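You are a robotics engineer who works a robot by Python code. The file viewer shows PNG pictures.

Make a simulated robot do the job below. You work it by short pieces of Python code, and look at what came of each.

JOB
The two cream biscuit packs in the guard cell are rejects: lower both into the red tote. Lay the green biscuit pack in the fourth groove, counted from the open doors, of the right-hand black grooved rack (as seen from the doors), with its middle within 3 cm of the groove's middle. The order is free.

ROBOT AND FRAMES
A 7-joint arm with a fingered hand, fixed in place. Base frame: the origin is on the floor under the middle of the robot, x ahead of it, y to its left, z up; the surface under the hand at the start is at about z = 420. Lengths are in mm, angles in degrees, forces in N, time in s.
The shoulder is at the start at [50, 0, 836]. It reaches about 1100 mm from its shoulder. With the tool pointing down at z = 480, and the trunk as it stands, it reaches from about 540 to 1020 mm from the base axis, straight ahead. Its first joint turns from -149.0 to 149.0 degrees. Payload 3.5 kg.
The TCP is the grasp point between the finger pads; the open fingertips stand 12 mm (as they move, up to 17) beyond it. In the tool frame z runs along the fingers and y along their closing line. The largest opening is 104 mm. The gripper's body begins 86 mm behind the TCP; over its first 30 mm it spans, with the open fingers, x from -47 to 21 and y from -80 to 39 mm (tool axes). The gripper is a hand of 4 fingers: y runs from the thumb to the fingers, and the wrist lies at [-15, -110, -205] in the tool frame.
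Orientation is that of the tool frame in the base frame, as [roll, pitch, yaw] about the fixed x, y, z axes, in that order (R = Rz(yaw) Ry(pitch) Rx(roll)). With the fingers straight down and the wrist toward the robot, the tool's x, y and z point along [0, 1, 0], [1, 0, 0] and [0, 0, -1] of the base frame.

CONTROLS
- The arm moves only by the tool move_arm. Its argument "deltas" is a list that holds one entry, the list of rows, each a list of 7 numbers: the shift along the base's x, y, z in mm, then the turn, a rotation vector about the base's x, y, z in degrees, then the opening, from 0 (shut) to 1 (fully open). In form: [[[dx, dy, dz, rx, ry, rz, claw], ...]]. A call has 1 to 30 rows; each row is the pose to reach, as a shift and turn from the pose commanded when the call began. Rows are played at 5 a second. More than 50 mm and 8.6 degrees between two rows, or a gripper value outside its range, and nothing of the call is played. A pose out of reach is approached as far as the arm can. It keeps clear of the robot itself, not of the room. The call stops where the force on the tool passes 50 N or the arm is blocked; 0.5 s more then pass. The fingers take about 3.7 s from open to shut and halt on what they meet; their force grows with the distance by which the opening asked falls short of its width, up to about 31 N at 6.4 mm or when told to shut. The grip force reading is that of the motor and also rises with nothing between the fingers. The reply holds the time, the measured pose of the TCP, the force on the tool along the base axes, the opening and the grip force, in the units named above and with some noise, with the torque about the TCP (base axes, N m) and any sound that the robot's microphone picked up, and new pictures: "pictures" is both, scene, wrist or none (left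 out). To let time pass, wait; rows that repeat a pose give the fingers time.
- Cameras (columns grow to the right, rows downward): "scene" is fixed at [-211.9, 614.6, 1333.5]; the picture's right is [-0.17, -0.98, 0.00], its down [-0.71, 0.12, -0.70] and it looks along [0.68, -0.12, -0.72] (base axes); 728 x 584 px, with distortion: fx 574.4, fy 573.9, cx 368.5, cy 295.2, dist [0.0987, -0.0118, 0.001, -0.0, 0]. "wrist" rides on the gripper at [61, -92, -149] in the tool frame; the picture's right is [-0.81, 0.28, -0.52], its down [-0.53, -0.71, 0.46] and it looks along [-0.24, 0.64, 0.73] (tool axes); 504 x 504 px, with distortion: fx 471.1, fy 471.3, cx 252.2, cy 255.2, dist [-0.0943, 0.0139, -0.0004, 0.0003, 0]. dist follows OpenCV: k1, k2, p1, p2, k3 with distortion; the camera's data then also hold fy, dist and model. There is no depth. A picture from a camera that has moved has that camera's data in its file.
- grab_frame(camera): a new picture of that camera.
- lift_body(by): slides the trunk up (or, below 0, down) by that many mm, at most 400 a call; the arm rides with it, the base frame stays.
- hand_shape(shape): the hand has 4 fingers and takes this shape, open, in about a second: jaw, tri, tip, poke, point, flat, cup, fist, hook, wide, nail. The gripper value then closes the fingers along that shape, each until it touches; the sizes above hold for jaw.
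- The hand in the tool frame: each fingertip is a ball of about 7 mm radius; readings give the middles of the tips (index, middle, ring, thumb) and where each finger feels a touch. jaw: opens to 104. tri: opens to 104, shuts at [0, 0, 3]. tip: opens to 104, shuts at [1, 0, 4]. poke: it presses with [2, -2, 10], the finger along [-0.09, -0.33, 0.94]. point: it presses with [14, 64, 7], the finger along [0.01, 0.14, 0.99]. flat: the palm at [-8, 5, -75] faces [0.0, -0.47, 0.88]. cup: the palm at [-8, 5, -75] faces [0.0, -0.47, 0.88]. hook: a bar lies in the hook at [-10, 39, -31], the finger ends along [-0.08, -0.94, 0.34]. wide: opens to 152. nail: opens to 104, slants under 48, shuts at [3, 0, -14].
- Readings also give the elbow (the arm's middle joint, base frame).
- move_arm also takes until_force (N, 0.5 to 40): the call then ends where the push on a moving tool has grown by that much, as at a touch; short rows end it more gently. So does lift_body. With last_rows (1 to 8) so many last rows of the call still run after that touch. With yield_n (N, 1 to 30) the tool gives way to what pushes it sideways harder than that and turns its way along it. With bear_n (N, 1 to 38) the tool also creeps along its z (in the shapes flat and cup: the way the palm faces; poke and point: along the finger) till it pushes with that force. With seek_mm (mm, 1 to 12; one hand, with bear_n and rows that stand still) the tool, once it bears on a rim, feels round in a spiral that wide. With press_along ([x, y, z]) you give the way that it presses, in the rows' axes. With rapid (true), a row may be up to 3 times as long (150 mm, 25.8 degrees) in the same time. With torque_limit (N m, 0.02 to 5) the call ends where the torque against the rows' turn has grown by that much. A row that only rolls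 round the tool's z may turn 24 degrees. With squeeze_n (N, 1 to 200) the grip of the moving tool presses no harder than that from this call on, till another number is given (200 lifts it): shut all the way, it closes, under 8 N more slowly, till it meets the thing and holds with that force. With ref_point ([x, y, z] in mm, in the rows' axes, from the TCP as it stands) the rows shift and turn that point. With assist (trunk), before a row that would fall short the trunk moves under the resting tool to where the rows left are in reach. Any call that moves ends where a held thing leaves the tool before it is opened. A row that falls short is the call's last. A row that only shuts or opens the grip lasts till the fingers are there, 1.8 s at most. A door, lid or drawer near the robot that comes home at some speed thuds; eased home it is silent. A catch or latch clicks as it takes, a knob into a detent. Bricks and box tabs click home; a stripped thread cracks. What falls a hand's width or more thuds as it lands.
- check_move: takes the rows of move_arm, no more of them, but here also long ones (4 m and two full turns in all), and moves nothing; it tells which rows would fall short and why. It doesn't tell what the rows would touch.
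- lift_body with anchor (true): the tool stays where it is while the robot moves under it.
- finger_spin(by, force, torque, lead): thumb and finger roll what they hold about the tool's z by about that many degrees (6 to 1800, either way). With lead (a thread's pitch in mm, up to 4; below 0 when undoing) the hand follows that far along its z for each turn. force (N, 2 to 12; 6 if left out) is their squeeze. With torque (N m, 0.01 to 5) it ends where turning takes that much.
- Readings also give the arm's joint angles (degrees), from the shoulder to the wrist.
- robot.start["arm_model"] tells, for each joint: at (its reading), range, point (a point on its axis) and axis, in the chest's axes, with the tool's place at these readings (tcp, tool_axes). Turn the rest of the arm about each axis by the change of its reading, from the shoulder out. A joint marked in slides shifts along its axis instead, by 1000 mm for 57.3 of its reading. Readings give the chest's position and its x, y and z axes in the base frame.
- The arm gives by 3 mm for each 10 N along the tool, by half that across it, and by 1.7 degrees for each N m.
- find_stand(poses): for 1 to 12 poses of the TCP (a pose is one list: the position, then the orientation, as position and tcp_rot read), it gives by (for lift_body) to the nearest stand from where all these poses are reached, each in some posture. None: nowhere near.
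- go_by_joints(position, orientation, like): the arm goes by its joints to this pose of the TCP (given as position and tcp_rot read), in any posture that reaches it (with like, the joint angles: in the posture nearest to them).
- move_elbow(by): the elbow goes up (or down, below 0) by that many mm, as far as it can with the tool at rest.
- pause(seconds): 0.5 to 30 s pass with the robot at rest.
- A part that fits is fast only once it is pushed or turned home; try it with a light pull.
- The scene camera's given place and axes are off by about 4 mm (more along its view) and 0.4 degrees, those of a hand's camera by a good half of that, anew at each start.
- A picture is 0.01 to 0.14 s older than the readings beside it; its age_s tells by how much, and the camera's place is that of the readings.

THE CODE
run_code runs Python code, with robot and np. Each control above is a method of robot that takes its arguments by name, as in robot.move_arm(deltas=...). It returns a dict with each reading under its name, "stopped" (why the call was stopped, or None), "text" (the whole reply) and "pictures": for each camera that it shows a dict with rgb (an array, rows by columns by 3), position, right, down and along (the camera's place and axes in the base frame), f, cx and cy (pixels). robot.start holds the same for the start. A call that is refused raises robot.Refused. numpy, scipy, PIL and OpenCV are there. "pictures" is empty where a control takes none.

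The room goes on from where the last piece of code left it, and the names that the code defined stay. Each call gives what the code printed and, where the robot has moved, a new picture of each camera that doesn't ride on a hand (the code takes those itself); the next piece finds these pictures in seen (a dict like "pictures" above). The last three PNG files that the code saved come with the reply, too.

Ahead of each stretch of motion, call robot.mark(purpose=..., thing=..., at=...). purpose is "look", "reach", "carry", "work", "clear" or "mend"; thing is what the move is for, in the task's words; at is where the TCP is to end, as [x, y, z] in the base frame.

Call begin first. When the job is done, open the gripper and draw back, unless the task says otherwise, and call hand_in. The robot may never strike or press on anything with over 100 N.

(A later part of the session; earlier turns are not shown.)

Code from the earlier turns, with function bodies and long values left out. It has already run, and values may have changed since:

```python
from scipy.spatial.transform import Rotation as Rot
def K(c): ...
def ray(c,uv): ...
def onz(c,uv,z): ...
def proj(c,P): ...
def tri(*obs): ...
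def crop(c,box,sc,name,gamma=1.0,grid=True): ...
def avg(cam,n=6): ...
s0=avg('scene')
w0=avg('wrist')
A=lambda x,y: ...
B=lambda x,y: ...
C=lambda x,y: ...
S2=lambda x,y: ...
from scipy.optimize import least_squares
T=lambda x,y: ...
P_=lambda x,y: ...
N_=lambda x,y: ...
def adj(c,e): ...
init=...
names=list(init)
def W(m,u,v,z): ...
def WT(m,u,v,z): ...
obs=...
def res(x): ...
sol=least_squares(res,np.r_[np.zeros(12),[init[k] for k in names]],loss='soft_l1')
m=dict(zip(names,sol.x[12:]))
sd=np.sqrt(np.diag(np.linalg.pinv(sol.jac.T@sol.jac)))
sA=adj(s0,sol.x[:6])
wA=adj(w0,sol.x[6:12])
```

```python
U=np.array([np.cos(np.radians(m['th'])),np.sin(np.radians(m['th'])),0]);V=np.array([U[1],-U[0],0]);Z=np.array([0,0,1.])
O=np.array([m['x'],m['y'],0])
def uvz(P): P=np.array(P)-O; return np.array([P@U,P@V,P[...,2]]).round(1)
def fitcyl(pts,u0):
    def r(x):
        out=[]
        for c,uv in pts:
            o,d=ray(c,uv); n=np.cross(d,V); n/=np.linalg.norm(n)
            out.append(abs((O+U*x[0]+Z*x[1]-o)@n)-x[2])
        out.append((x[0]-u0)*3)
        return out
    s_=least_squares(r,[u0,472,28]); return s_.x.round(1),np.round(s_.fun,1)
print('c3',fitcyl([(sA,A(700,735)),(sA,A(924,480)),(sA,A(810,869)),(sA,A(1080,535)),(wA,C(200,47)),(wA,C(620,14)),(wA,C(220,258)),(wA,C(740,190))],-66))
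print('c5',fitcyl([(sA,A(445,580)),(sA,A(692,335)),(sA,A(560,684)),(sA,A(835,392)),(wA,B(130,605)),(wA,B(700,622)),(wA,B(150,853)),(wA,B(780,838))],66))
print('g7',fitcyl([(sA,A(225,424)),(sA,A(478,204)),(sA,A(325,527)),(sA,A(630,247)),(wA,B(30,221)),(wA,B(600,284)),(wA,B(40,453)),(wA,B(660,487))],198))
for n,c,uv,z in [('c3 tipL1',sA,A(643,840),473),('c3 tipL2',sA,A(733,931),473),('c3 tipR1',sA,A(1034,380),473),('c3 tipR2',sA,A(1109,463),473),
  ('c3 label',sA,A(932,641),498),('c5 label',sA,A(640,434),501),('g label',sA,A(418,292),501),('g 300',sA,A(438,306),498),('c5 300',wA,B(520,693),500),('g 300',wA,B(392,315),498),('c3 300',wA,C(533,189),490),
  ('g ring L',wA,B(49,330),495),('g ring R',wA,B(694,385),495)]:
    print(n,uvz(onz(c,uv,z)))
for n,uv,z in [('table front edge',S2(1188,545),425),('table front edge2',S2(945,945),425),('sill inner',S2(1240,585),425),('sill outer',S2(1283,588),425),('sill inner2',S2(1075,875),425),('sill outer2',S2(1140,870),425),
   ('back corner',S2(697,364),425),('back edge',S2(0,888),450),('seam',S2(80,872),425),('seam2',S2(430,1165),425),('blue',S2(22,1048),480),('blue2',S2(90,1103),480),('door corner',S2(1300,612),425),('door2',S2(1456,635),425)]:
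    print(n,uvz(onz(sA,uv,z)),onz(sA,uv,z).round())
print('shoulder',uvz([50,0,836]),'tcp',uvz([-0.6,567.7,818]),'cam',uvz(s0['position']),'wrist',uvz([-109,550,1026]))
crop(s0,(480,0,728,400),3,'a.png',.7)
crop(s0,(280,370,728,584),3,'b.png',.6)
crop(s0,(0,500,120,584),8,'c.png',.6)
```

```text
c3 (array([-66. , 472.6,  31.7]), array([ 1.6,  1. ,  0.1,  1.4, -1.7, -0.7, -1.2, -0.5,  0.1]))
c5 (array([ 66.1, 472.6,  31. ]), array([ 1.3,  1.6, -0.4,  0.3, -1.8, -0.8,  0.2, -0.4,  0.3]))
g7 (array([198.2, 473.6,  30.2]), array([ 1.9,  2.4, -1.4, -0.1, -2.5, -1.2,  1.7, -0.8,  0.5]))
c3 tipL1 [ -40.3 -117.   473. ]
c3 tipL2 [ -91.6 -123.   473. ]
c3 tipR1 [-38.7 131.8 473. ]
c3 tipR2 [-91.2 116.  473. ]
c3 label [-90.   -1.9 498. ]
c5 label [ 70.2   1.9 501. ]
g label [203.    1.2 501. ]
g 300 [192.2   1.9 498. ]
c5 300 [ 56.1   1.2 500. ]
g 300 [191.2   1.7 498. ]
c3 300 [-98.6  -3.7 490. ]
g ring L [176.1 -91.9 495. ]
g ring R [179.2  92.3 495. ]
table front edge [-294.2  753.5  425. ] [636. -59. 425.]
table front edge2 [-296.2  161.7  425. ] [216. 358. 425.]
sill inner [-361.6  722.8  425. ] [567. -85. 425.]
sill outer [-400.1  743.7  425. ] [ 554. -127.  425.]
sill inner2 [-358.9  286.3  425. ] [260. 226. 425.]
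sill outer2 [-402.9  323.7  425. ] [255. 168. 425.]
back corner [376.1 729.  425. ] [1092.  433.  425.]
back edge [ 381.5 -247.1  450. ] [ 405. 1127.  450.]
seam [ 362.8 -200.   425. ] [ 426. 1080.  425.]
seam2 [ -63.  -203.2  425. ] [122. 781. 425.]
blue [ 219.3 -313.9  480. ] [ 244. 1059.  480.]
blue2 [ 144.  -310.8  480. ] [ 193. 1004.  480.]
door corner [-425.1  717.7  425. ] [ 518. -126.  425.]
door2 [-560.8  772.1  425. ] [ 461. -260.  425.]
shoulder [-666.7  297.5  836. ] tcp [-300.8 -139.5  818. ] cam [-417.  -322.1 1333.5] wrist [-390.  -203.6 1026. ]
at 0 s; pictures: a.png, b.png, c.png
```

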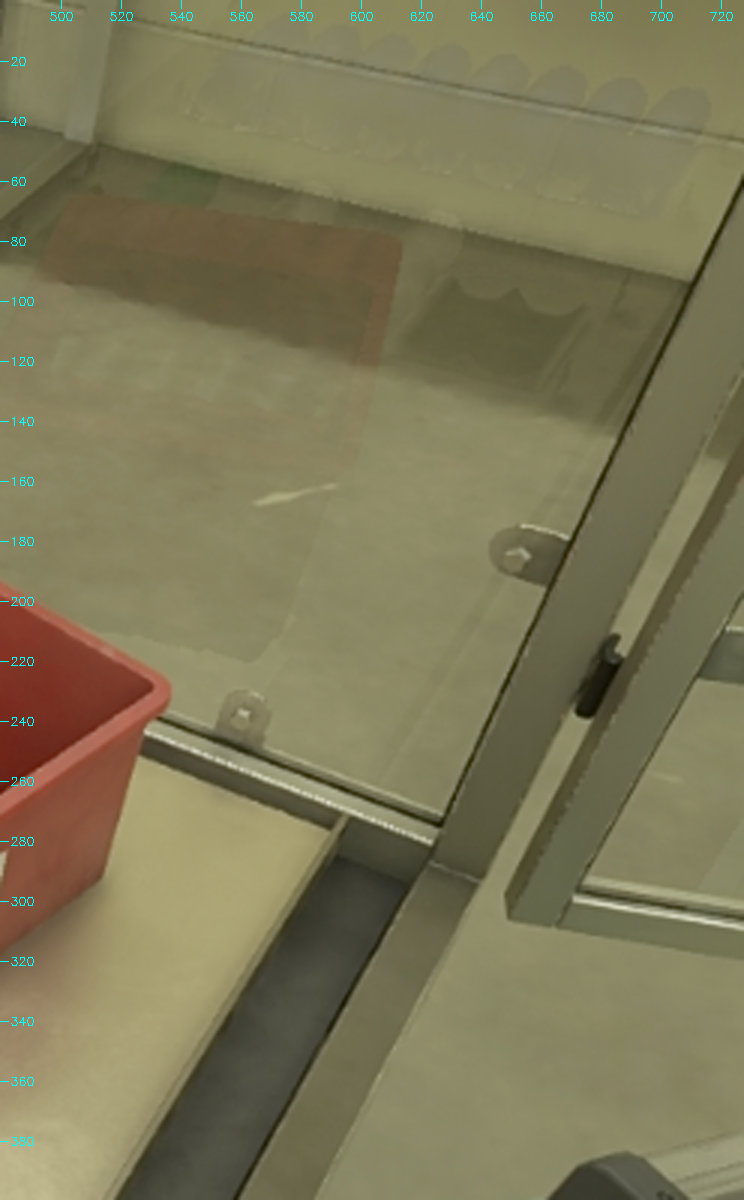

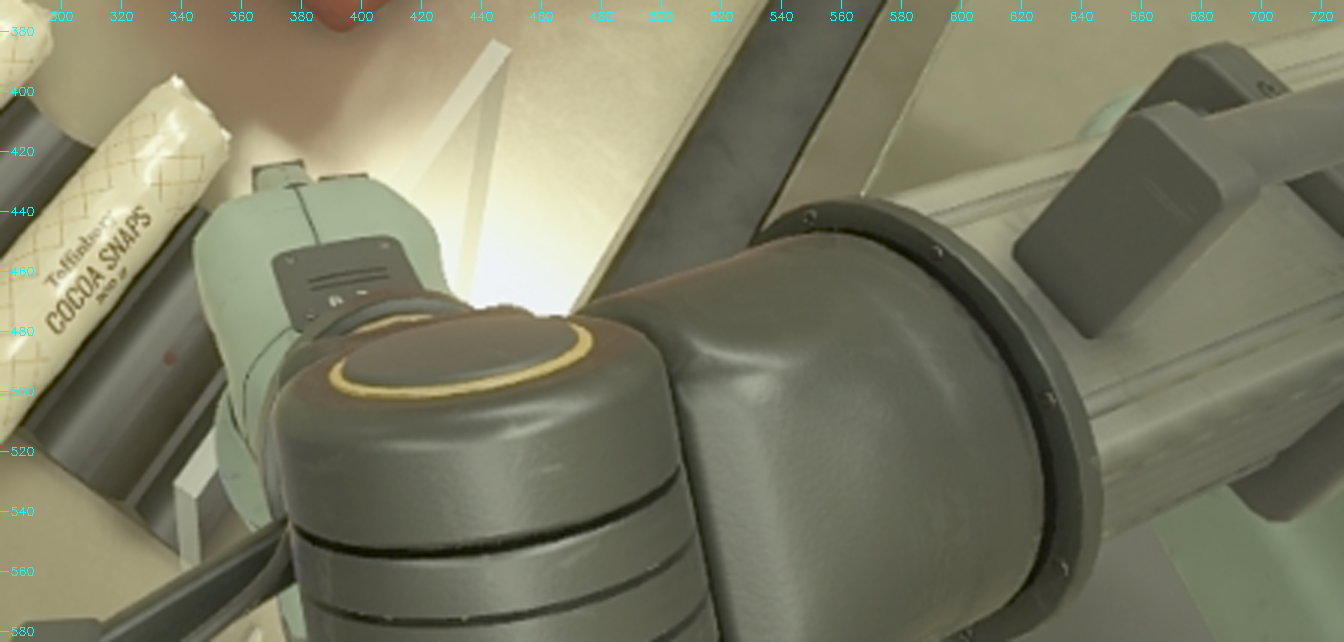

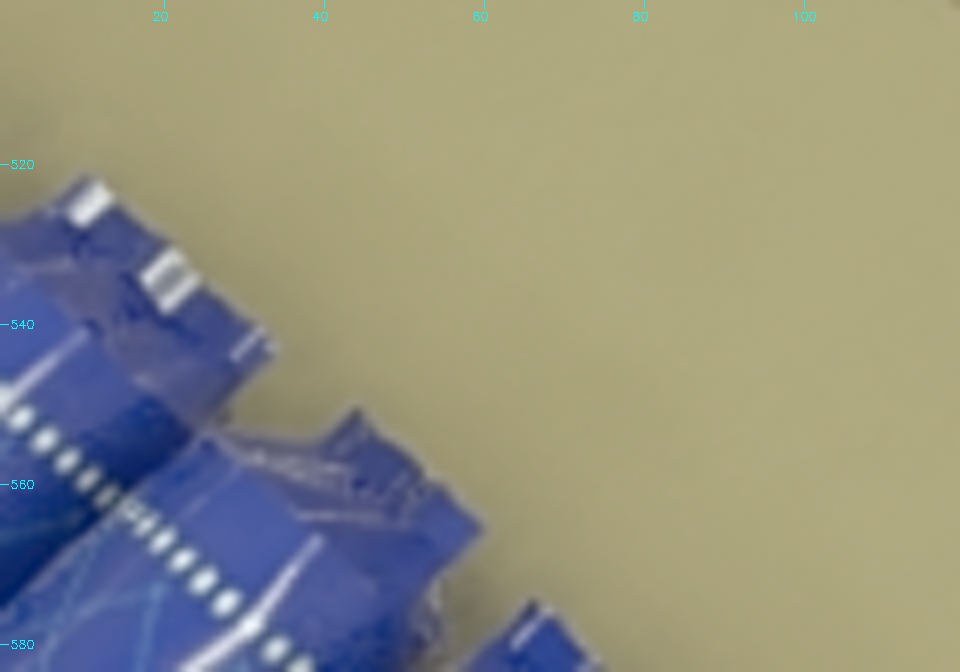

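```python
def onv(c,uv,v):
    o,d=ray(c,uv); return o+d*(v-(o-O)@V)/(d@V)
for p in [(717,203),(720,240),(722,280),(730,315),(742,345),(760,366),(782,378),(787,390),(790,455),(802,500),(818,532),(853,562),(862,587)]:
    print(p,uvz(onv(wA,C(*p),m['L']/2)))
# forearm radius from outline
Wp=np.array([-109.3,550.4,1026.]);Sh=np.array([49,0,836.]);ax=(Sh-Wp)/np.linalg.norm(Sh-Wp)
F_=lambda x,y:(280+x/3-.5,370+y/3-.5)
for p in [(600,298),(740,248),(800,205),(850,196),(900,187),(1100,135),(1340,28),(985,640),(1070,565),(1200,485),(1340,420)]:
    o,d=ray(sA,F_(*p)); n=np.cross(d,ax);n/=np.linalg.norm(n)
    t=np.linalg.lstsq(np.c_[ax,-d],o-Wp,rcond=None)[0][0]
    print(p,'r',round((o-Wp)@n,1),'at',round(t))
def Rt(yaw,tilt):
    a=np.radians(yaw);t=np.radians(tilt);u=np.array([np.cos(a),np.sin(a),0])
    y=u*np.cos(t)-Z*np.sin(t); z=-u*np.sin(t)-Z*np.cos(t)
    return Rot.from_matrix(np.c_[np.cross(y,z),y,z])
def Pw(u,v,z): return O+U*u+V*v+Z*z
def dplate(P):
    q=np.array([(P-O)@U,(P-O)@V,P[...,2]]).T
    lo=np.array([m['upn']-m['pt'],-m['pw'],400]);hi=np.array([m['upn'],m['pw'],m['zp']])
    return np.linalg.norm(np.maximum(0,np.maximum(lo-q,q-hi)),axis=-1)
def armclear(P,R,zs):
    Wp=P+R.apply([-15,-110,-205]);S=np.array([50,0,zs]);L=np.linalg.norm(S-Wp)
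    t=np.linspace(0,L,200);d=dplate(Wp+np.outer(t,(S-Wp)/L));i=d.argmin()
    return round(d[i]),round(t[i]),round(L)
for zs in (1000,1040,1100,1200):
    print(zs,[(n,tl,armclear(Pw(u,-3,483),Rt(45,tl),zs)) for n,u,tl in [('c3',-64,8),('c3',-64,12),('g4',0,0),('g4',0,6),('c5',66,0),('g',198,0)]])
pose=lambda P,R:[*map(float,P),*map(float,R.as_euler('xyz',degrees=True))]
print(robot.find_stand(poses=[pose(Pw(-64,-3,483),Rt(45,12)),pose(Pw(198,-3,483),Rt(45,0)),pose(WT(m,55,0,466),Rt(31,5)),pose(WT(m,-40,0,466),Rt(31,15))])['text'])
```

```text
(717, 203) [-97.5  75.6 458.4]
(720, 240) [-108.3   75.6  451.9]
(722, 280) [-119.7   75.6  444.2]
(730, 315) [-131.6   75.6  441.2]
(742, 345) [-143.1   75.6  441.6]
(760, 366) [-153.6   75.6  447.6]
(782, 378) [-162.4   75.6  457.7]
(787, 390) [-166.8   75.6  457.9]
(790, 455) [-185.1   75.6  445.5]
(802, 500) [-200.1   75.6  442.6]
(818, 532) [-212.3   75.6  444.9]
(853, 562) [-227.4   75.6  458.1]
(862, 587) [-235.8   75.6  457.8]
(600, 298) r -34.5 at 38
(740, 248) r -35.7 at 76
(800, 205) r -40.3 at 95
(850, 196) r -39.3 at 109
(900, 187) r -38.2 at 125
(1100, 135) r -37.1 at 193
(1340, 28) r -46.4 at 298
(985, 640) r 40.7 at 86
(1070, 565) r 36.1 at 116
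(1200, 485) r 33.4 at 162
(1340, 420) r 33.2 at 214
1000 [('c3', 8, (65, 80, 666)), ('c3', 12, (76, 92, 676)), ('g4', 0, (70, 119, 699)), ('g4', 6, (86, 136, 712)), ('c5', 0, (94, 185, 753)), ('g', 0, (132, 317, 865))]
1040 [('c3', 8, (69, 76, 685)), ('c3', 12, (80, 87, 694)), ('g4', 0, (75, 115, 718)), ('g4', 6, (92, 132, 730)), ('c5', 0, (103, 178, 770)), ('g', 0, (145, 310, 880))]
1100 [('c3', 8, (74, 68, 716)), ('c3', 12, (86, 80, 725)), ('g4', 0, (83, 109, 749)), ('g4', 6, (101, 122, 760)), ('c5', 0, (114, 169, 799)), ('g', 0, (163, 301, 906))]
1200 [('c3', 8, (81, 59, 777)), ('c3', 12, (94, 67, 784)), ('g4', 0, (93, 98, 808)), ('g4', 6, (113, 111, 817)), ('c5', 0, (130, 155, 855)), ('g', 0, (190, 279, 956))]
by: -100.0
at 0 s; pictures: scene
```

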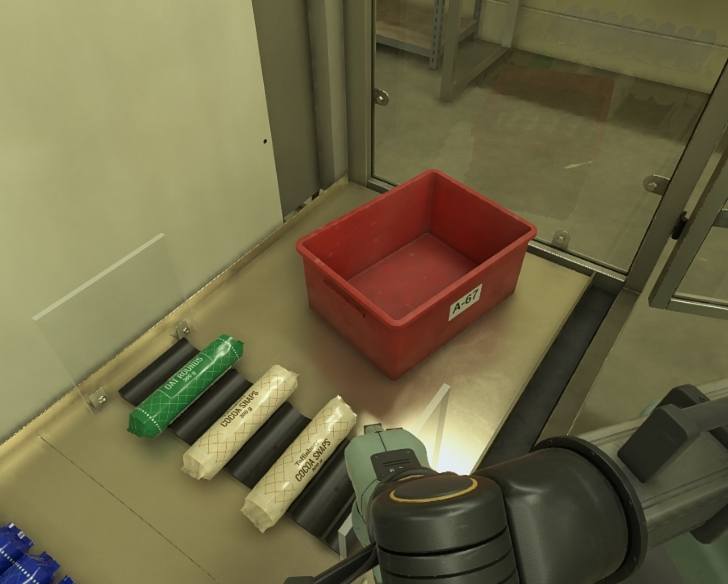

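```python
cmd={'P':np.array(robot.start['position'],float),'R':Rot.from_euler('xyz',robot.start['tcp_rot'],degrees=True),'g':1.0}
def row(P,R,g): return [*map(float,np.array(P)-cmd['P']),*map(float,(R*cmd['R'].inv()).as_rotvec(degrees=True)),float(g)]
for dz in (0,165,200):
    seq=[(Pw(66,-3,760),Rt(45,0)),(Pw(66,-3,480),Rt(45,0)),(Pw(66,-3,690),Rt(45,0)),(WT(m,55,0,690),Rt(31,5)),(WT(m,55,0,462),Rt(31,5)),(WT(m,-40,0,462),Rt(31,15)),(Pw(-64,-3,690),Rt(45,12)),(Pw(-64,-3,480),Rt(45,12)),(Pw(198,-3,580),Rt(45,0)),(Pw(198,-3,476),Rt(45,0)),(Pw(0,-3,476),Rt(45,6))]
    print(dz,robot.check_move(deltas=[[row(P-Z*dz,R,1) for P,R in seq]])['text'])
```

```text
0 every row is in reach
fingertips at the last pose, as now bent (base frame): [[347.0, 727.0, 469.0], [360.0, 716.0, 468.0], [372.0, 704.0, 472.0], [269.0, 641.0, 482.0]]
165 would fall short: row 2, 8, 9, 11 (row 2: the arm would meet the robot's body; short by 43.0 mm and 0.0 degrees; the last pose is in reach with the trunk moved by -100.0 mm; with assist the robot looks for a place from which the rows are in reach)
fingertips at the last pose, as now bent (base frame): [[347.0, 727.0, 304.0], [360.0, 716.0, 303.0], [372.0, 704.0, 307.0], [269.0, 641.0, 317.0]]
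200 would fall short: row 2, 3, 7, 8, 9, 10, 11 (row 2: the arm would meet the robot's body; short by 79.0 mm and 0.0 degrees; the last pose is in reach with the trunk moved by -100.0 mm; with assist the robot looks for a place from which the rows are in reach)
fingertips at the last pose, as now bent (base frame): [[347.0, 727.0, 269.0], [360.0, 716.0, 268.0], [372.0, 704.0, 272.0], [269.0, 641.0, 282.0]]
at 0 s; pictures: scene
```

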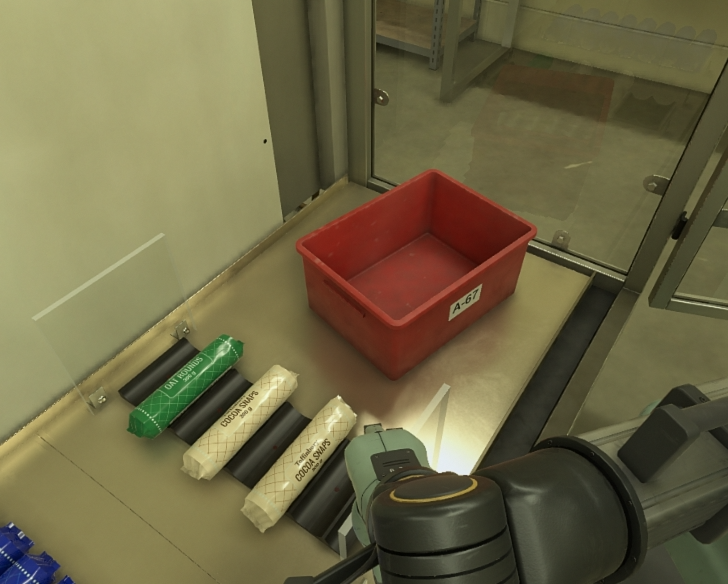

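```python
for n,P,R in [('c5',Pw(66,-3,0),Rt(45,0)),('c5t',Pw(66,-3,0),Rt(45,12)),('c3',Pw(-64,-3,0),Rt(45,12)),('g4',Pw(0,-3,0),Rt(45,6)),('g',Pw(198,-3,0),Rt(45,0)),('tote',WT(m,55,0,0),Rt(31,5))]:
  for z in (420,380,340,300,200):
    t=robot.check_move(deltas=[[row(P+Z*760,R,1),row(P+Z*z,R,1)]])['text'].split('\n')[0]
    Wp=P+Z*z+R.apply([-15,-110,-205])-[50,0,836]
    print(n,z,'az',round(np.degrees(np.arctan2(Wp[1],Wp[0]))),'el',round(np.degrees(np.arctan2(Wp[2],np.hypot(*Wp[:2]))),1),'L',round(np.linalg.norm(Wp)),t[:150])
```

```text
c5 420 az 70 el -17.1 L 717 every row is in reach
c5 380 az 70 el -20.1 L 730 every row is in reach
c5 340 az 70 el -23.0 L 744 would fall short: row 2 (row 2: the arm would meet the robot's body; short by 18.0 mm and 0.0 degrees; the last pose is in reach with the trunk moved 
c5 300 az 70 el -25.8 L 761 would fall short: row 2 (row 2: the arm would meet the robot's body; short by 58.0 mm and 0.0 degrees; the last pose is in reach with the trunk moved 
c5 200 az 70 el -32.2 L 809 would fall short: row 2 (row 2: the arm would meet the robot's body; short by 158.0 mm and 0.0 degrees; the last pose is in reach with the trunk moved
c5t 420 az 68 el -14.9 L 751 every row is in reach
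c5t 380 az 68 el -17.8 L 763 every row is in reach
c5t 340 az 68 el -20.6 L 776 every row is in reach
c5t 300 az 68 el -23.3 L 791 would fall short: row 2 (row 2: the arm would meet the robot's body; short by 23.0 mm and 0.0 degrees; the last pose is in reach with the trunk moved 
c5t 200 az 68 el -29.6 L 835 would fall short: row 2 (row 2: the arm would meet the robot's body; short by 123.0 mm and 0.0 degrees; the last pose is in reach with the trunk moved
c3 420 az 73 el -17.6 L 639 every row is in reach
c3 380 az 73 el -20.9 L 652 every row is in reach
c3 340 az 73 el -24.1 L 667 would fall short: row 2 (row 2: the arm would meet the robot's body; short by 31.0 mm and 0.0 degrees; the last pose is in reach with the trunk moved 
c3 300 az 73 el -27.2 L 684 would fall short: row 2 (row 2: the arm would meet the robot's body; short by 71.0 mm and 0.0 degrees; the last pose is in reach with the trunk moved 
c3 200 az 73 el -34.1 L 736 would fall short: row 2 (row 2: the arm would meet the robot's body; short by 171.0 mm and 0.0 degrees; the last pose is in reach with the trunk moved
g4 420 az 71 el -17.3 L 676 every row is in reach
g4 380 az 71 el -20.4 L 689 every row is in reach
g4 340 az 71 el -23.5 L 704 would fall short: row 2 (row 2: the arm would meet the robot's body; short by 23.0 mm and 0.0 degrees; the last pose is in reach with the trunk moved 
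g4 300 az 71 el -26.4 L 721 would fall short: row 2 (row 2: the arm would meet the robot's body; short by 63.0 mm and 0.0 degrees; the last pose is in reach with the trunk moved 
g4 200 az 71 el -33.1 L 770 would fall short: row 2 (row 2: the arm would meet the robot's body; short by 163.0 mm and 0.0 degrees; the last pose is in reach with the trunk moved
g 420 az 66 el -14.7 L 834 every row is in reach
g 380 az 66 el -17.3 L 845 every row is in reach
g 340 az 66 el -19.8 L 858 every row is in reach
g 300 az 66 el -22.3 L 872 would fall short: row 2 (row 2: the arm would meet the robot's body; short by 11.0 mm and 0.0 degrees; the last pose is in reach with the trunk moved 
g 200 az 66 el -28.1 L 915 would fall short: row 2 (row 2: the arm would meet the robot's body; short by 110.0 mm and 0.0 degrees; the last pose is in reach with the trunk moved
tote 420 az 31 el -17.4 L 677 every row is in reach
tote 380 az 31 el -20.5 L 690 every row is in reach
tote 340 az 31 el -23.6 L 705 every row is in reach
tote 300 az 31 el -26.5 L 722 every row is in reach
tote 200 az 31 el -33.1 L 772 would fall short: row 2 (row 2: the arm would meet the robot's body; short by 31.0 mm and 0.0 degrees; the last pose is in reach with the trunk moved
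at 0 s; pictures: scene
```

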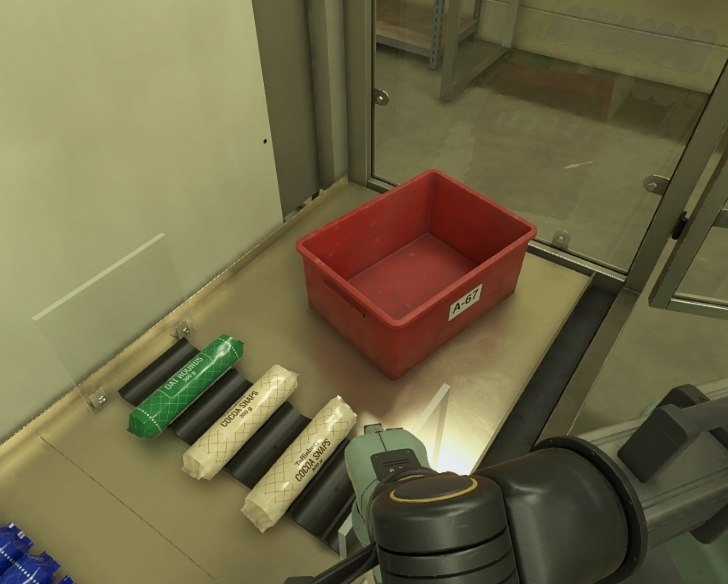

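```python
from scipy.interpolate import PchipInterpolator
def plan(wps,step=36,rstep=6,ramp=3,end=0.3):
    """smooth path through waypoints (P,R,g) from the commanded pose"""
    X=np.array([[0,0,0,0,0,0,cmd['g']]]+[row(*w) for w in wps])
    d=np.maximum(np.linalg.norm(np.diff(X[:,:3],axis=0),axis=1)/step,np.linalg.norm(np.diff(X[:,3:6],axis=0),axis=1)/rstep)
    s=np.r_[0,np.cumsum(np.maximum(d,1e-3))]; f=PchipInterpolator(s,X)
    ss=np.linspace(0,s[-1],600);Y=f(ss)
    dl=np.maximum(np.linalg.norm(np.diff(Y[:,:3],axis=0),axis=1)/step,np.linalg.norm(np.diff(Y[:,3:6],axis=0),axis=1)/rstep)
    L=np.r_[0,np.cumsum(dl+1e-9)]
    for n in range(1,31):
        i=np.arange(n); v=np.minimum(1,np.minimum(.3+.7*i/ramp,end+(1-end)*(n-1-i)/ramp))
        if v.sum()>=L[-1]: break
    return f(np.interp(np.cumsum(v)/v.sum()*L[-1],L,ss))
def poses(rows): return [(cmd['P']+r[:3],Rot.from_rotvec(r[3:6],degrees=True)*cmd['R'],r[6]) for r in np.array(rows)]
def show(r):
    print(r['text']); print('uvz',uvz(r['position']),'stopped',r['stopped'])
def play(rows,**kw):
    rows=np.array(rows,float); rows[:,6]=np.clip(rows[:,6],0,1)
    P,R,g=poses(rows)[-1]
    r=robot.move_arm(deltas=[rows.tolist()],**kw)
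    if r['stopped']: cmd.update(P=np.array(r['position'],float),R=Rot.from_euler('xyz',r['tcp_rot'],degrees=True),g=g)
    else: cmd.update(P=P,R=R,g=g)
    show(r); return r
HP=np.array([[x,y,z] for x in(-47,24) for y in(-80,74) for z in(-129,17)]+[[61,-92,-149],[-15,-110,-205]])
def clear(rows,zs):
    return [(armclear(P,R,zs)[0],round(dplate(P+R.apply(HP)).min())) for P,R,g in poses(rows)]
R5=Rt(45,5); H=Pw(67,-3,570)
robot.mark(purpose='reach',thing='cream biscuit pack',at=Pw(67,-3,479).round().tolist())
r=robot.lift_body(by=90,anchor=True); show(r)
cmd.update(P=np.array(r['position'],float),R=Rot.from_euler('xyz',r['tcp_rot'],degrees=True))
rows=plan([(Pw(-90,-55,780),Rt(27,3),.93),(Pw(45,-8,670),Rt(43,5),.86),(H,R5,.85)])
print(len(rows),clear(rows,926))
c=robot.check_move(deltas=[rows.tolist()])['text'];print(c)
if 'every row' in c and not r['stopped']:
    r=play(rows)
    w1=avg('wrist',4); crop(w1,(0,0,504,504),2.5,'a.png',.7)
```

```text
clock: 1.9
position: [1.2, 566.6, 818.2]
tcp_rot: [179.9, -0.1, 90.1]
ft_force: [-0.8, 0.0, -0.2]
wrist_torque: [0.02, -0.01, 0.0]
width: 103.6
finger_force: 0.0
shape: jaw
fingertips: [[6.2, 57.1, 2.8], [-11.2, 59.1, 4.3], [-27.7, 58.9, 0.1], [-0.5, -59.3, 2.1]]
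joint angles: [-106.1, 99.9, 5.7, 4.8, -37.4, -107.6, 96.8]
elbow: [-81.0, 458.6, 1005.0]
trunk travel left (down, up): [-411.0, 299.0]
chest position: [-1.2, 0.8, 923.3]
chest axes: [[1.0, 0.0, 0.0013], [0.0, 1.0, -0.0012], [-0.0013, 0.0012, 1.0]]
uvz [-300.3 -137.4  818.2] stopped None
18 [(370, 122), (364, 119), (355, 119), (344, 126), (333, 115), (322, 104), (311, 99), (301, 103), (289, 114), (276, 130), (261, 149), (245, 171), (227, 192), (206, 207), (184, 218), (167, 223), (154, 225), (147, 225)]
every row is in reach
fingertips at the last pose, as now bent (base frame): [[393.0, 776.0, 564.0], [405.0, 765.0, 563.0], [418.0, 753.0, 567.0], [315.0, 690.0, 575.0]]
clock: 6.5
position: [356.3, 730.7, 569.9]
tcp_rot: [-175.0, 0.2, 135.0]
ft_force: [0.0, -0.1, -1.2]
wrist_torque: [-0.01, 0.01, 0.0]
width: 87.2
finger_force: 0.2
shape: jaw
fingertips: [[6.3, 51.8, 4.4], [-11.2, 51.9, 4.3], [-27.4, 51.6, 0.2], [0.0, -52.4, 3.5]]
joint angles: [-69.1, 78.9, 9.4, 8.6, -16.4, -50.5, 31.3]
elbow: [266.2, 567.0, 807.5]
joints allow a turn about the tool's z of: [100.0, -120.0]
trunk travel left (down, up): [-411.0, 299.0]
chest position: [-0.7, 1.0, 923.3]
chest axes: [[1.0, 0.0, 0.0007], [0.0, 1.0, -0.0014], [-0.0007, 0.0014, 1.0]]
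uvz [ 66.7  -2.1 569.9] stopped None
at 7 s; pictures: scene, a.png
```

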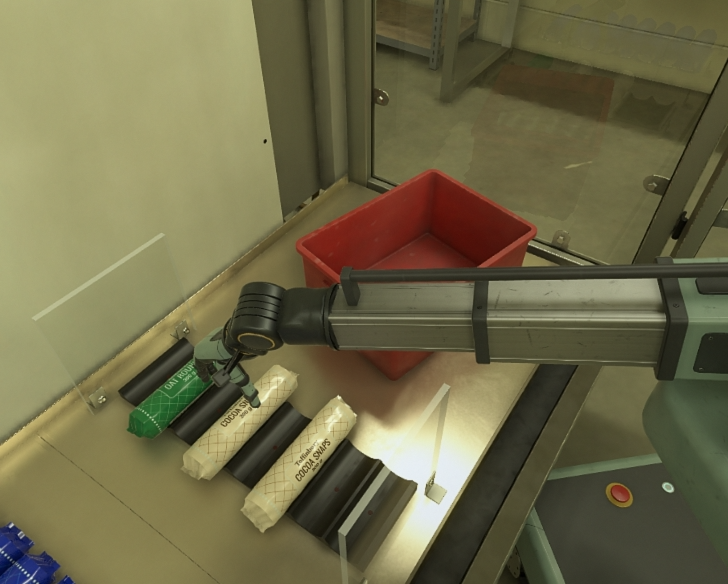

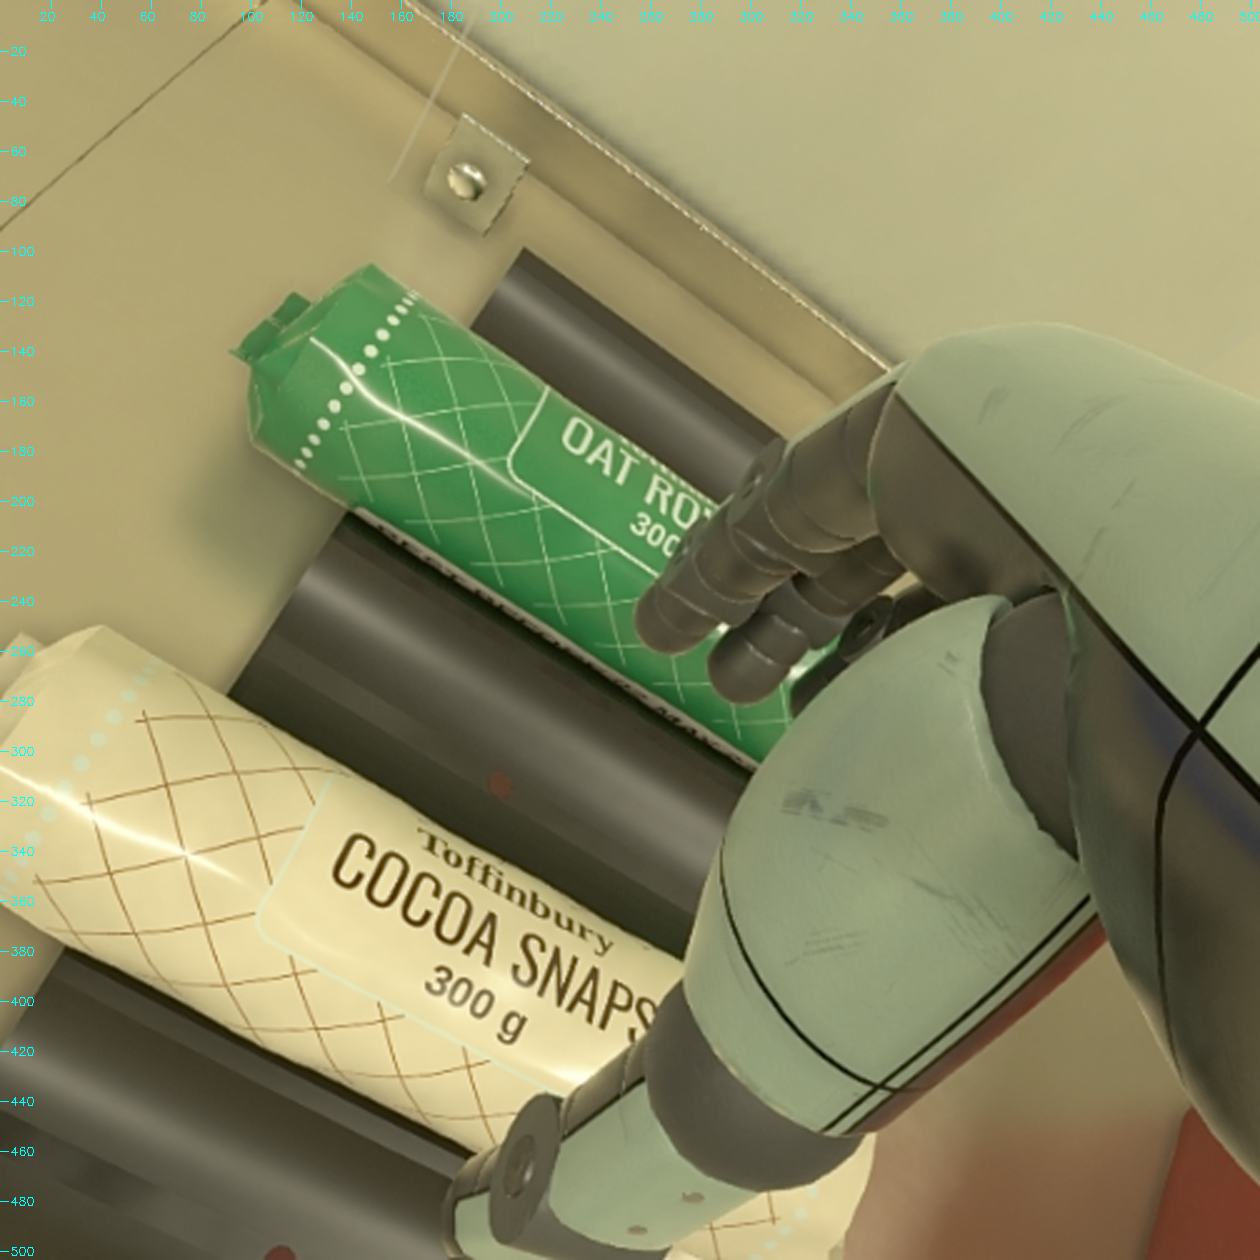

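```python
D=lambda x,y:(x/2.5-.5,y/2.5-.5)
def adjc(c,e):  # error in the camera's own axes
    M=np.c_[c['right'],c['down'],c['along']]; return adj(c,np.r_[M@e[:3],M@e[3:6]])
init2={k:v for k,v in m.items() if k!='un'}
init2.update(a1=70,a2=-35,a3=500,b1=200,b2=-35,b3=500,c1=320,c2=-100,c3=440,d1=56,d2=0,d3=500)
names2=list(init2)
obs2=[o for i,o in enumerate(obs) if i!=21]+[
('x',D(500,784),lambda m:W(m,2*m['p'],0,m['zg'])),('x',D(280,1262),lambda m:W(m,0,0,m['zg'])),
('x',D(524,247),lambda m:W(m,m['ue'],-m['L']/2,m['zr'])),
('x',D(390,183),lambda m:W(m,m['upf'],-m['pw'],m['zt'])),
('x',D(352,860),lambda m:W(m,m['a1'],m['a2'],m['a3'])),('s',A(574,497),lambda m:W(m,m['a1'],m['a2'],m['a3'])),('w',B(368,648),lambda m:W(m,m['a1'],m['a2'],m['a3'])),
('x',D(579,436),lambda m:W(m,m['b1'],m['b2'],m['b3'])),('s',A(352,347),lambda m:W(m,m['b1'],m['b2'],m['b3'])),('w',B(252,266),lambda m:W(m,m['b1'],m['b2'],m['b3'])),
('x',D(466,181),lambda m:W(m,m['c1'],m['c2'],m['c3'])),('s',A(88,398),lambda m:W(m,m['c1'],m['c2'],m['c3'])),
('s',A(425,122),lambda m:W(m,m['c1'],-m['c2'],m['c3'])),('w',B(538,172),lambda m:W(m,m['c1'],-m['c2'],m['c3'])),
]
def res2(x):
    m=dict(zip(names2,x[18:])); cs={'s':adj(s0,x[:6]),'w':adjc(w0,x[6:12]+x[12:18]),'x':adjc(w1,x[6:12])}
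    r=[(proj(cs[c],f(m))[0]-uv)/0.7 for c,uv,f in obs2]
    r+= [x[:3]/4,x[3:6]/.35,x[6:9]/2,x[9:12]/.25,x[12:15]/.6,x[15:18]/.1,[(m['zt']-420)/5]]
    return np.concatenate(r)
sol=least_squares(res2,np.r_[np.zeros(18),[init2[k] for k in names2]],loss='soft_l1')
m2=dict(zip(names2,sol.x[18:])); sd=np.sqrt(np.diag(np.linalg.pinv(sol.jac.T@sol.jac)))
print(sol.x[:18].round(2))
print({k:(round(float(m2[k]),1),round(float(s_),1)) for k,s_ in zip(names2,sd[18:])})
print((res2(sol.x)[:2*len(obs2)]*.7).reshape(-1,2).round(1).tolist())
m=m2; eS=sol.x[:6]; eW=sol.x[6:12]
U=np.array([np.cos(np.radians(m['th'])),np.sin(np.radians(m['th'])),0]);V=np.array([U[1],-U[0],0]);O=np.array([m['x'],m['y'],0])
sA=adj(s0,eS);wA=adjc(w0,eW+sol.x[12:18]);xA=adjc(w1,eW)
print('c5',fitcyl([(sA,A(445,580)),(sA,A(692,335)),(sA,A(560,684)),(sA,A(835,392)),(wA,B(130,605)),(wA,B(700,622)),(wA,B(150,853)),(wA,B(780,838)),(xA,D(228,694)),(xA,D(450,826)),(xA,D(680,961)),(xA,D(66,944)),(xA,D(270,1049)),(xA,D(475,1157))],m['p']))
print('tcp',uvz(r['position']))
s1=avg('scene',4); crop(s1,(180,240,728,584),2.5,'a.png',.7)
```

```text
[-4.69 -5.39 11.68  0.02 -0.06 -0.2  -0.09 -0.96  1.03 -0.03  0.1  -0.02
 -0.17  0.16  0.38  0.04 -0.08 -0.17]
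{'x': (317.8, 2.4), 'y': (680.4, 2.0), 'th': (45.2, 0.2), 'p': (67.0, 0.4), 'L': (154.3, 1.1), 'zr': (449.4, 3.5), 'zg': (434.8, 3.6), 'zt': (415.2, 3.9), 'rw': (2.2, 0.5), 'ue': (305.2, 2.0), 'upf': (327.7, 2.2), 'upn': (-242.9, 1.6), 'pw': (124.9, 0.8), 'zp': (675.6, 2.9), 'pt': (9.8, 0.6), 'tx': (643.0, 4.9), 'ty': (355.5, 3.9), 'tth': (31.4, 0.3), 'ta': (138.7, 1.2), 'tb': (189.2, 1.6), 'tz': (597.6, 3.5), 'ta0': (137.5, 1.3), 'tb0': (188.2, 1.7), 'a1': (70.3, 1.6), 'a2': (-36.1, 1.0), 'a3': (493.2, 3.9), 'b1': (210.3, 4.4), 'b2': (-34.0, 1.5), 'b3': (487.2, 5.3), 'c1': (331.9, 4.3), 'c2': (-104.1, 1.8), 'c3': (434.4, 4.7), 'd1': (-142.7, 0.0), 'd2': (31.5, 0.0), 'd3': (345.6, 0.0)}
[[-0.6, 0.1], [-0.3, -0.7], [-0.3, -0.0], [-0.0, 0.0], [0.1, 0.4], [-0.2, 0.4], [-0.3, 0.6], [-0.5, 0.7], [-0.9, -0.3], [0.5, 0.1], [-0.7, -0.7], [1.0, 1.2], [0.2, 1.6], [0.2, 0.8], [-0.4, 0.7], [0.5, 0.4], [0.3, -0.4], [0.3, -0.2], [0.2, -0.3], [-1.0, -0.9], [-0.3, -1.7], [-0.1, -0.0], [0.6, -0.3], [-0.4, 0.0], [0.1, -0.4], [0.0, -0.6], [0.1, -1.4], [0.0, 0.9], [0.1, 0.1], [0.2, 0.1], [-0.2, -0.3], [-0.0, -0.6], [0.0, 1.0], [-0.2, 0.3], [0.1, -2.1], [0.1, -0.8], [0.1, -0.1], [0.3, -0.1], [-0.0, 0.1], [0.1, 0.1], [0.3, -0.3], [0.1, 0.1], [-0.3, -0.1], [-0.9, -0.1], [0.2, -2.4], [-1.6, 1.3], [-1.1, -2.2], [3.2, 2.9], [-0.0, -0.3], [1.0, 0.5], [0.3, -0.1], [0.3, -0.3], [0.6, 0.5], [-0.2, 0.4], [1.5, 0.9], [-2.7, 0.3], [0.1, -1.7], [0.8, 0.6]]
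c5 (array([ 67. , 464.1,  31.3]), array([ 1.8,  1.9, -0.3,  0.5, -1.2, -0.4, -0. , -0.2, -0.5, -0.6, -1. ,
       -0.1, -0.4,  0.5, -0. ]))
tcp [ 62.8  -8.2 569.9]
at 7 s; pictures: a.png
```

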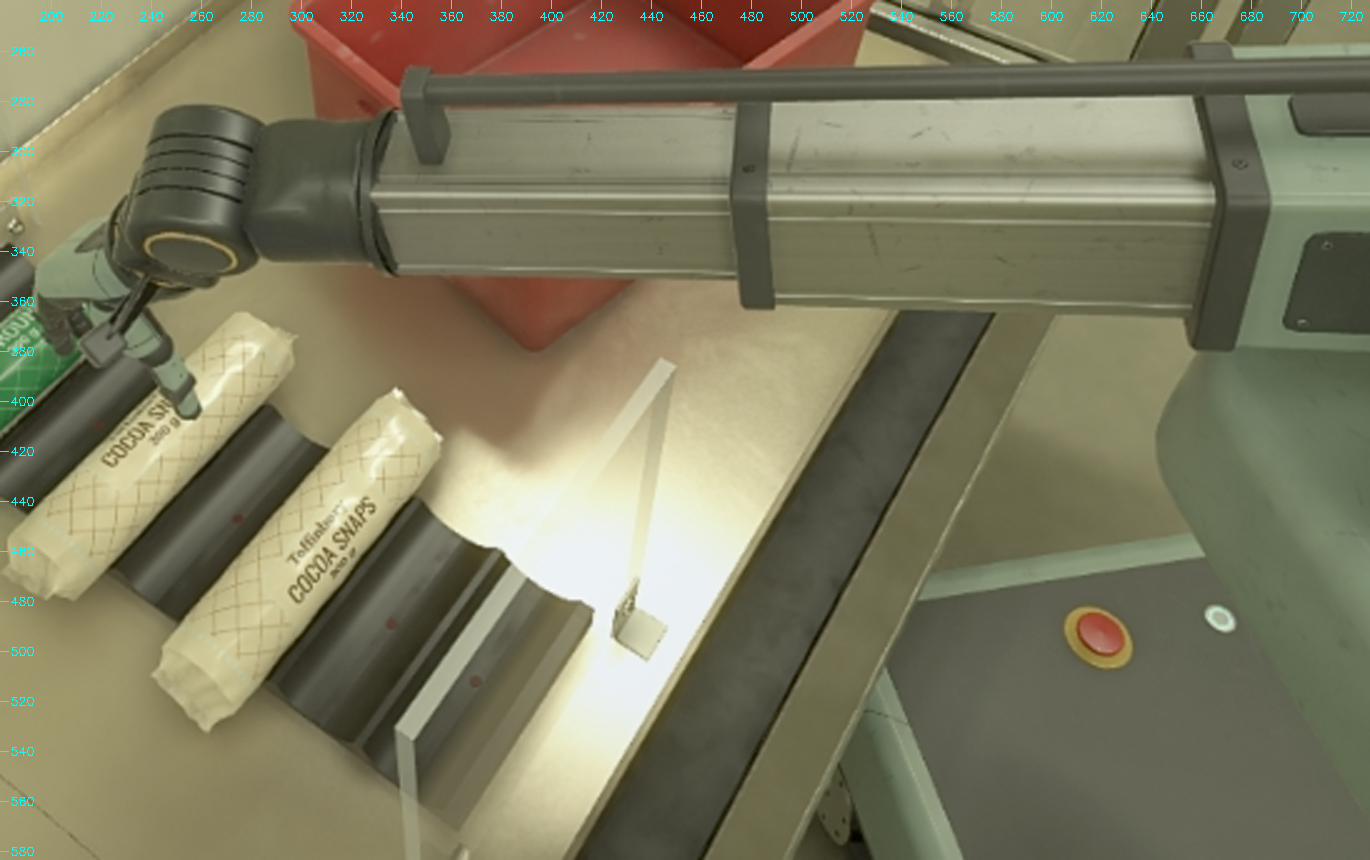

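```python
R5=Rt(m['th'],5)
rows=plan([(Pw(66.5,-4,520),R5,.85),(Pw(66.5,-4,476),R5,.85)],step=24,ramp=2)
print(len(rows),clear(rows,924))
c=robot.check_move(deltas=[rows.tolist()])['text'];print(c)
if 'every row' in c:
    r=play(rows)
    w2=avg('wrist',4); crop(w2,(0,0,504,504),2.5,'a.png',.7)
```

```text
7 [(147, 225), (139, 226), (126, 228), (113, 224), (100, 220), (91, 219), (87, 218)]
every row is in reach
fingertips at the last pose, as now bent (base frame): [[394.0, 771.0, 469.0], [406.0, 759.0, 469.0], [418.0, 748.0, 473.0], [326.0, 693.0, 479.0]]
clock: 8.4
position: [361.7, 730.2, 477.8]
tcp_rot: [-175.0, 0.3, 135.0]
ft_force: [-0.2, 0.4, -0.1]
wrist_torque: [-0.01, 0.02, 0.0]
width: 87.2
finger_force: 0.1
shape: jaw
fingertips: [[6.3, 51.8, 4.4], [-11.2, 51.9, 4.3], [-27.4, 51.6, 0.2], [0.0, -52.4, 3.5]]
joint angles: [-68.5, 71.9, 10.1, 9.4, -18.0, -43.6, 33.5]
elbow: [272.5, 567.5, 723.7]
joints allow a turn about the tool's z of: [80.0, -110.0]
trunk travel left (down, up): [-411.0, 299.0]
chest position: [-0.7, 1.0, 923.3]
chest axes: [[1.0, 0.0, 0.0007], [0.0, 1.0, -0.0014], [-0.0007, 0.0014, 1.0]]
uvz [ 66.2  -4.  477.8] stopped None
at 8 s; pictures: scene, a.png
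```

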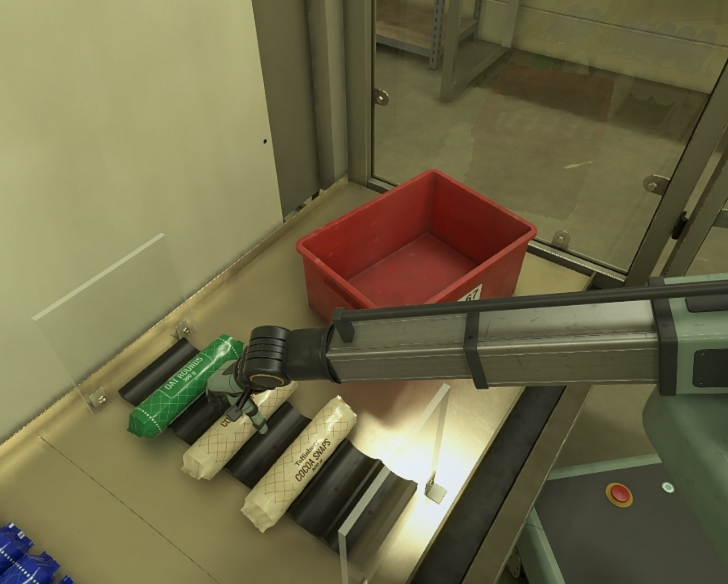

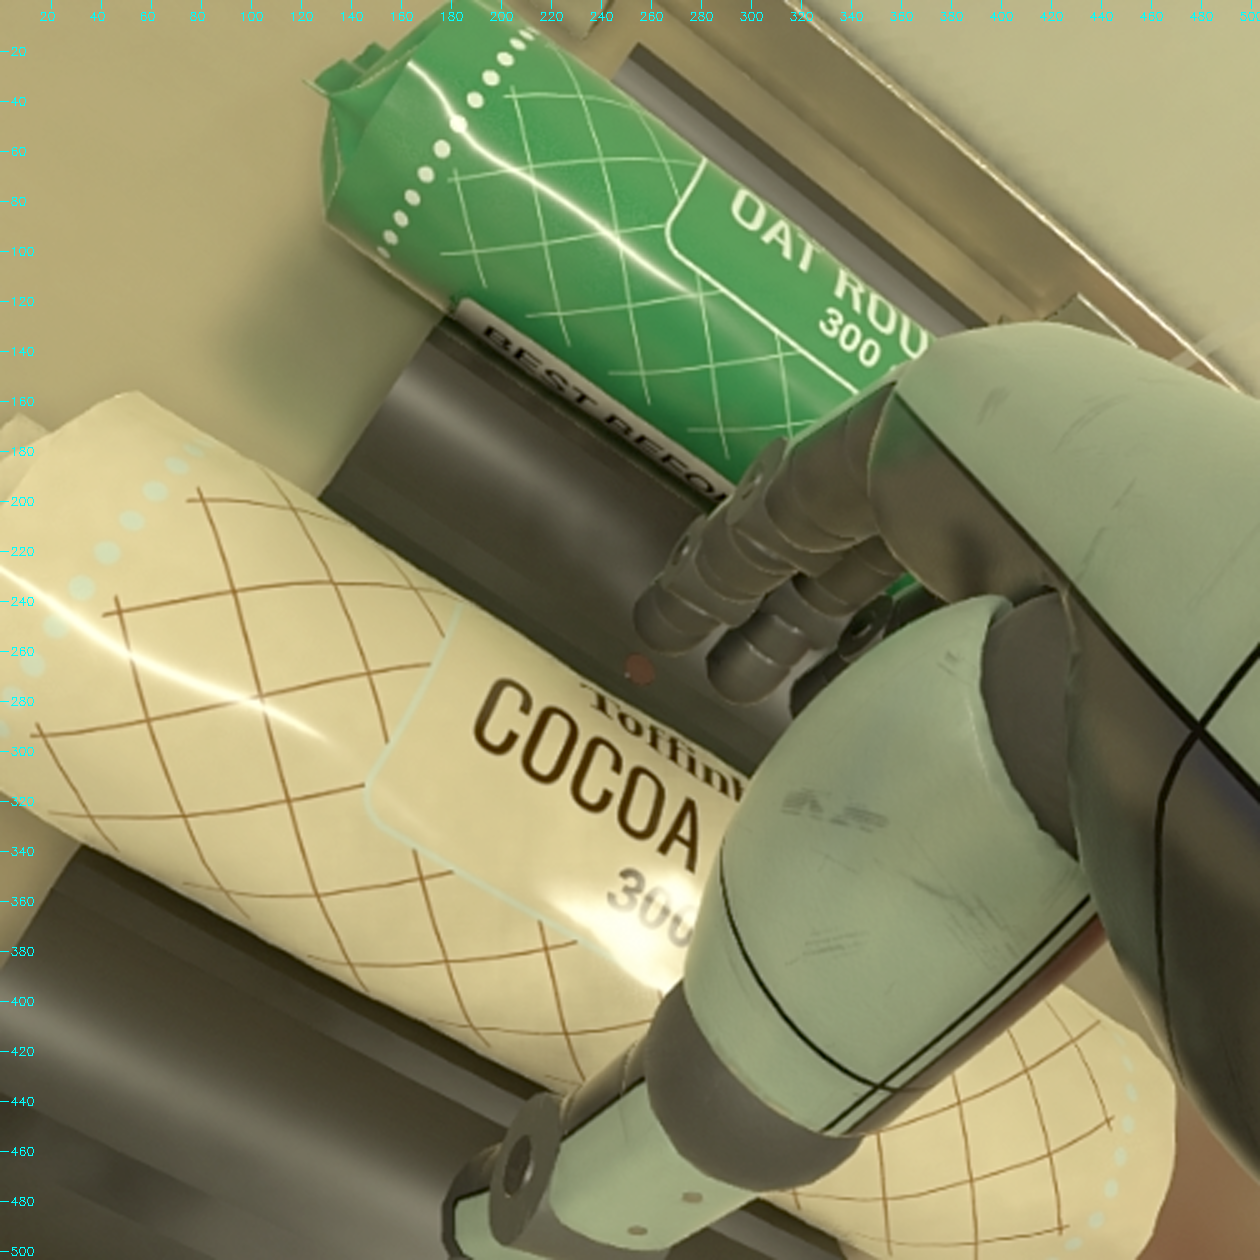

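```python
pairs={'dot6':((500,784),(639,668)),'farL':((524,247),(638,42)),'l1':((145,719),(202,500)),'l2':((89,802),(119,613)),'l3':((163,786),(231,593)),'l4':((237,771),(332,582)),'l5':((37,881),(41,735)),
 'l6':((254,840),(371,676)),'l7':((205,921),(292,797)),'l8':((292,972),(423,877)),'l9':((387,1019),(547,947)),'l10':((313,1031),(449,963)),'C':((352,860),(500,717)),'O':((579,436),(749,208)),'gtip':((230,350),(304,80))}
for nm,(c1,c2) in {'raw':(w1,w2),'adj':(adjc(w1,eW),adjc(w2,eW))}.items():
    pts=[]
    for k,(a,b) in pairs.items():
        P,e=tri((c1,D(*a)),(c2,D(*b))); print(nm,k,uvz(P),e)
    print(fitcyl([(c1,D(228,694)),(c1,D(450,826)),(c1,D(680,961)),(c1,D(66,944)),(c1,D(270,1049)),(c1,D(475,1157)),(c2,D(320,497)),(c2,D(540,648)),(c2,D(748,778)),(c2,D(80,843)),(c2,D(320,968)),(c2,D(555,1090))],m['p']))
# check the camera against the fingertips
Rm=Rot.from_euler('xyz',r['tcp_rot'],degrees=True)
print((proj(w2,np.array(r['position'])+Rm.apply(r['fingertips']))+.5)*2.5)
print((proj(adjc(w2,eW),np.array(r['position'])+Rm.apply(r['fingertips']))+.5)*2.5)
for i in range(3):
    f=robot.grab_frame(camera='wrist')['pictures']['wrist'];print(f['position'],f['along'])
```

```text
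raw dot6 [130.6   0.6 435.5] [0.4, 0.4]
raw farL [305.1 -75.1 447.3] [0.7, 0.7]
raw l1 [ 73.4 -85.4 492.4] [0.8, 0.8]
raw l2 [ 54.3 -85.5 489.7] [0.8, 0.8]
raw l3 [ 62.3 -75.2 495.3] [0.8, 0.8]
raw l4 [ 73.4 -64.8 492.9] [0.5, 0.5]
raw l5 [ 39.8 -85.9 476.6] [0.9, 0.9]
raw l6 [ 59.4 -55.1 501.9] [0.9, 0.9]
raw l7 [ 43.9 -55.1 492.8] [0.7, 0.7]
raw l8 [ 41.9 -36.4 497.2] [0.6, 0.6]
raw l9 [ 45.1 -13.9 487.8] [0.0, 0.0]
raw l10 [ 35.  -27.3 493.3] [0.2, 0.2]
raw C [ 68.  -36.  495.5] [0.5, 0.5]
raw O [202.1 -35.  494.1] [0.4, 0.4]
raw gtip [ 178.2 -121.8  472.1] [0.9, 0.9]
(array([ 66.9, 461.1,  31.2]), array([-0.1, -0.2, -0.6,  0.7,  0.4,  1.3,  0.9, -0.4,  0. , -0.1, -0.8,
       -1.1, -0.3]))
adj dot6 [132.3   0.9 434.8] [0.3, 0.3]
adj farL [306.5 -74.8 446.9] [0.7, 0.7]
adj l1 [ 74.8 -85.3 492. ] [0.7, 0.7]
adj l2 [ 55.6 -85.4 489.4] [0.7, 0.7]
adj l3 [ 63.7 -75.2 494.8] [0.7, 0.7]
adj l4 [ 74.8 -64.8 492.3] [0.4, 0.4]
adj l5 [ 41.  -85.9 476.6] [0.9, 0.9]
adj l6 [ 60.8 -55.1 501.2] [0.9, 0.9]
adj l7 [ 45.3 -55.1 492. ] [0.6, 0.6]
adj l8 [ 43.4 -36.3 496.1] [0.6, 0.6]
adj l9 [ 46.7 -13.6 486.7] [0.1, 0.1]
adj l10 [ 36.5 -27.1 492. ] [0.1, 0.1]
adj C [ 69.5 -35.8 494.7] [0.4, 0.4]
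adj O [203.6 -34.8 493.7] [0.3, 0.3]
adj gtip [ 179.5 -121.7  471.7] [0.8, 0.8]
(array([ 67. , 463.9,  30.7]), array([ 0.3,  0.1, -0.3,  0.5,  0.2,  1.1,  0.6, -0.6, -0.2, -0. , -0.7,
       -0.9, -0.1]))
[[ 658.63779166  624.13064279]
 [ 733.73426642  673.14378389]
 [ 813.17795895  709.67519866]
 [ 494.13906333 1204.18292944]]
[[ 657.15154834  628.53920093]
 [ 732.55527536  677.69186477]
 [ 812.31327715  714.36927357]
 [ 491.82187754 1214.05827261]]
[262.  718.9 634.8] [ 0.5832  0.2346 -0.7777]
[262.  718.9 634.8] [ 0.5832  0.2346 -0.7777]
[262.  718.9 634.8] [ 0.5832  0.2346 -0.7777]
at 8 s; pictures: none, as the robot has not moved
```

```python
G5=Pw(67,-4,466)
r=play([row(Pw(67,-4,470),R5,.85),row(G5,R5,.85),row(G5,R5,0)],squeeze_n=16)
w3=avg('wrist',2); crop(w3,(0,0,504,504),2,'a.png',.7)
```

```text
clock: 10.9
position: [362.9, 730.8, 468.7]
tcp_rot: [-175.0, 0.3, 135.0]
ft_force: [0.4, 0.6, 1.4]
wrist_torque: [-0.02, 0.03, 0.03]
width: 55.6
finger_force: 16.1
shape: jaw
fingertips: [[5.5, 36.2, 3.7], [-11.3, 36.6, 3.4], [-28.3, 36.0, 0.1], [0.4, -34.9, 2.9]]
touch: [[6.7, 31.8, 4.7], [-10.6, 31.9, 4.3], [-26.4, 31.1, 2.4], [-0.6, -29.1, 3.8]]
joint angles: [-68.5, 71.1, 10.2, 9.5, -18.2, -42.8, 33.6]
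elbow: [276.3, 567.2, 716.4]
joints allow a turn about the tool's z of: [80.0, -110.0]
trunk travel left (down, up): [-411.0, 299.0]
chest position: [-0.7, 1.0, 923.3]
chest axes: [[1.0, 0.0, 0.0008], [0.0, 1.0, -0.0013], [-0.0008, 0.0013, 1.0]]
uvz [ 67.5  -3.5 468.7] stopped None
at 11 s; pictures: scene, a.png
```

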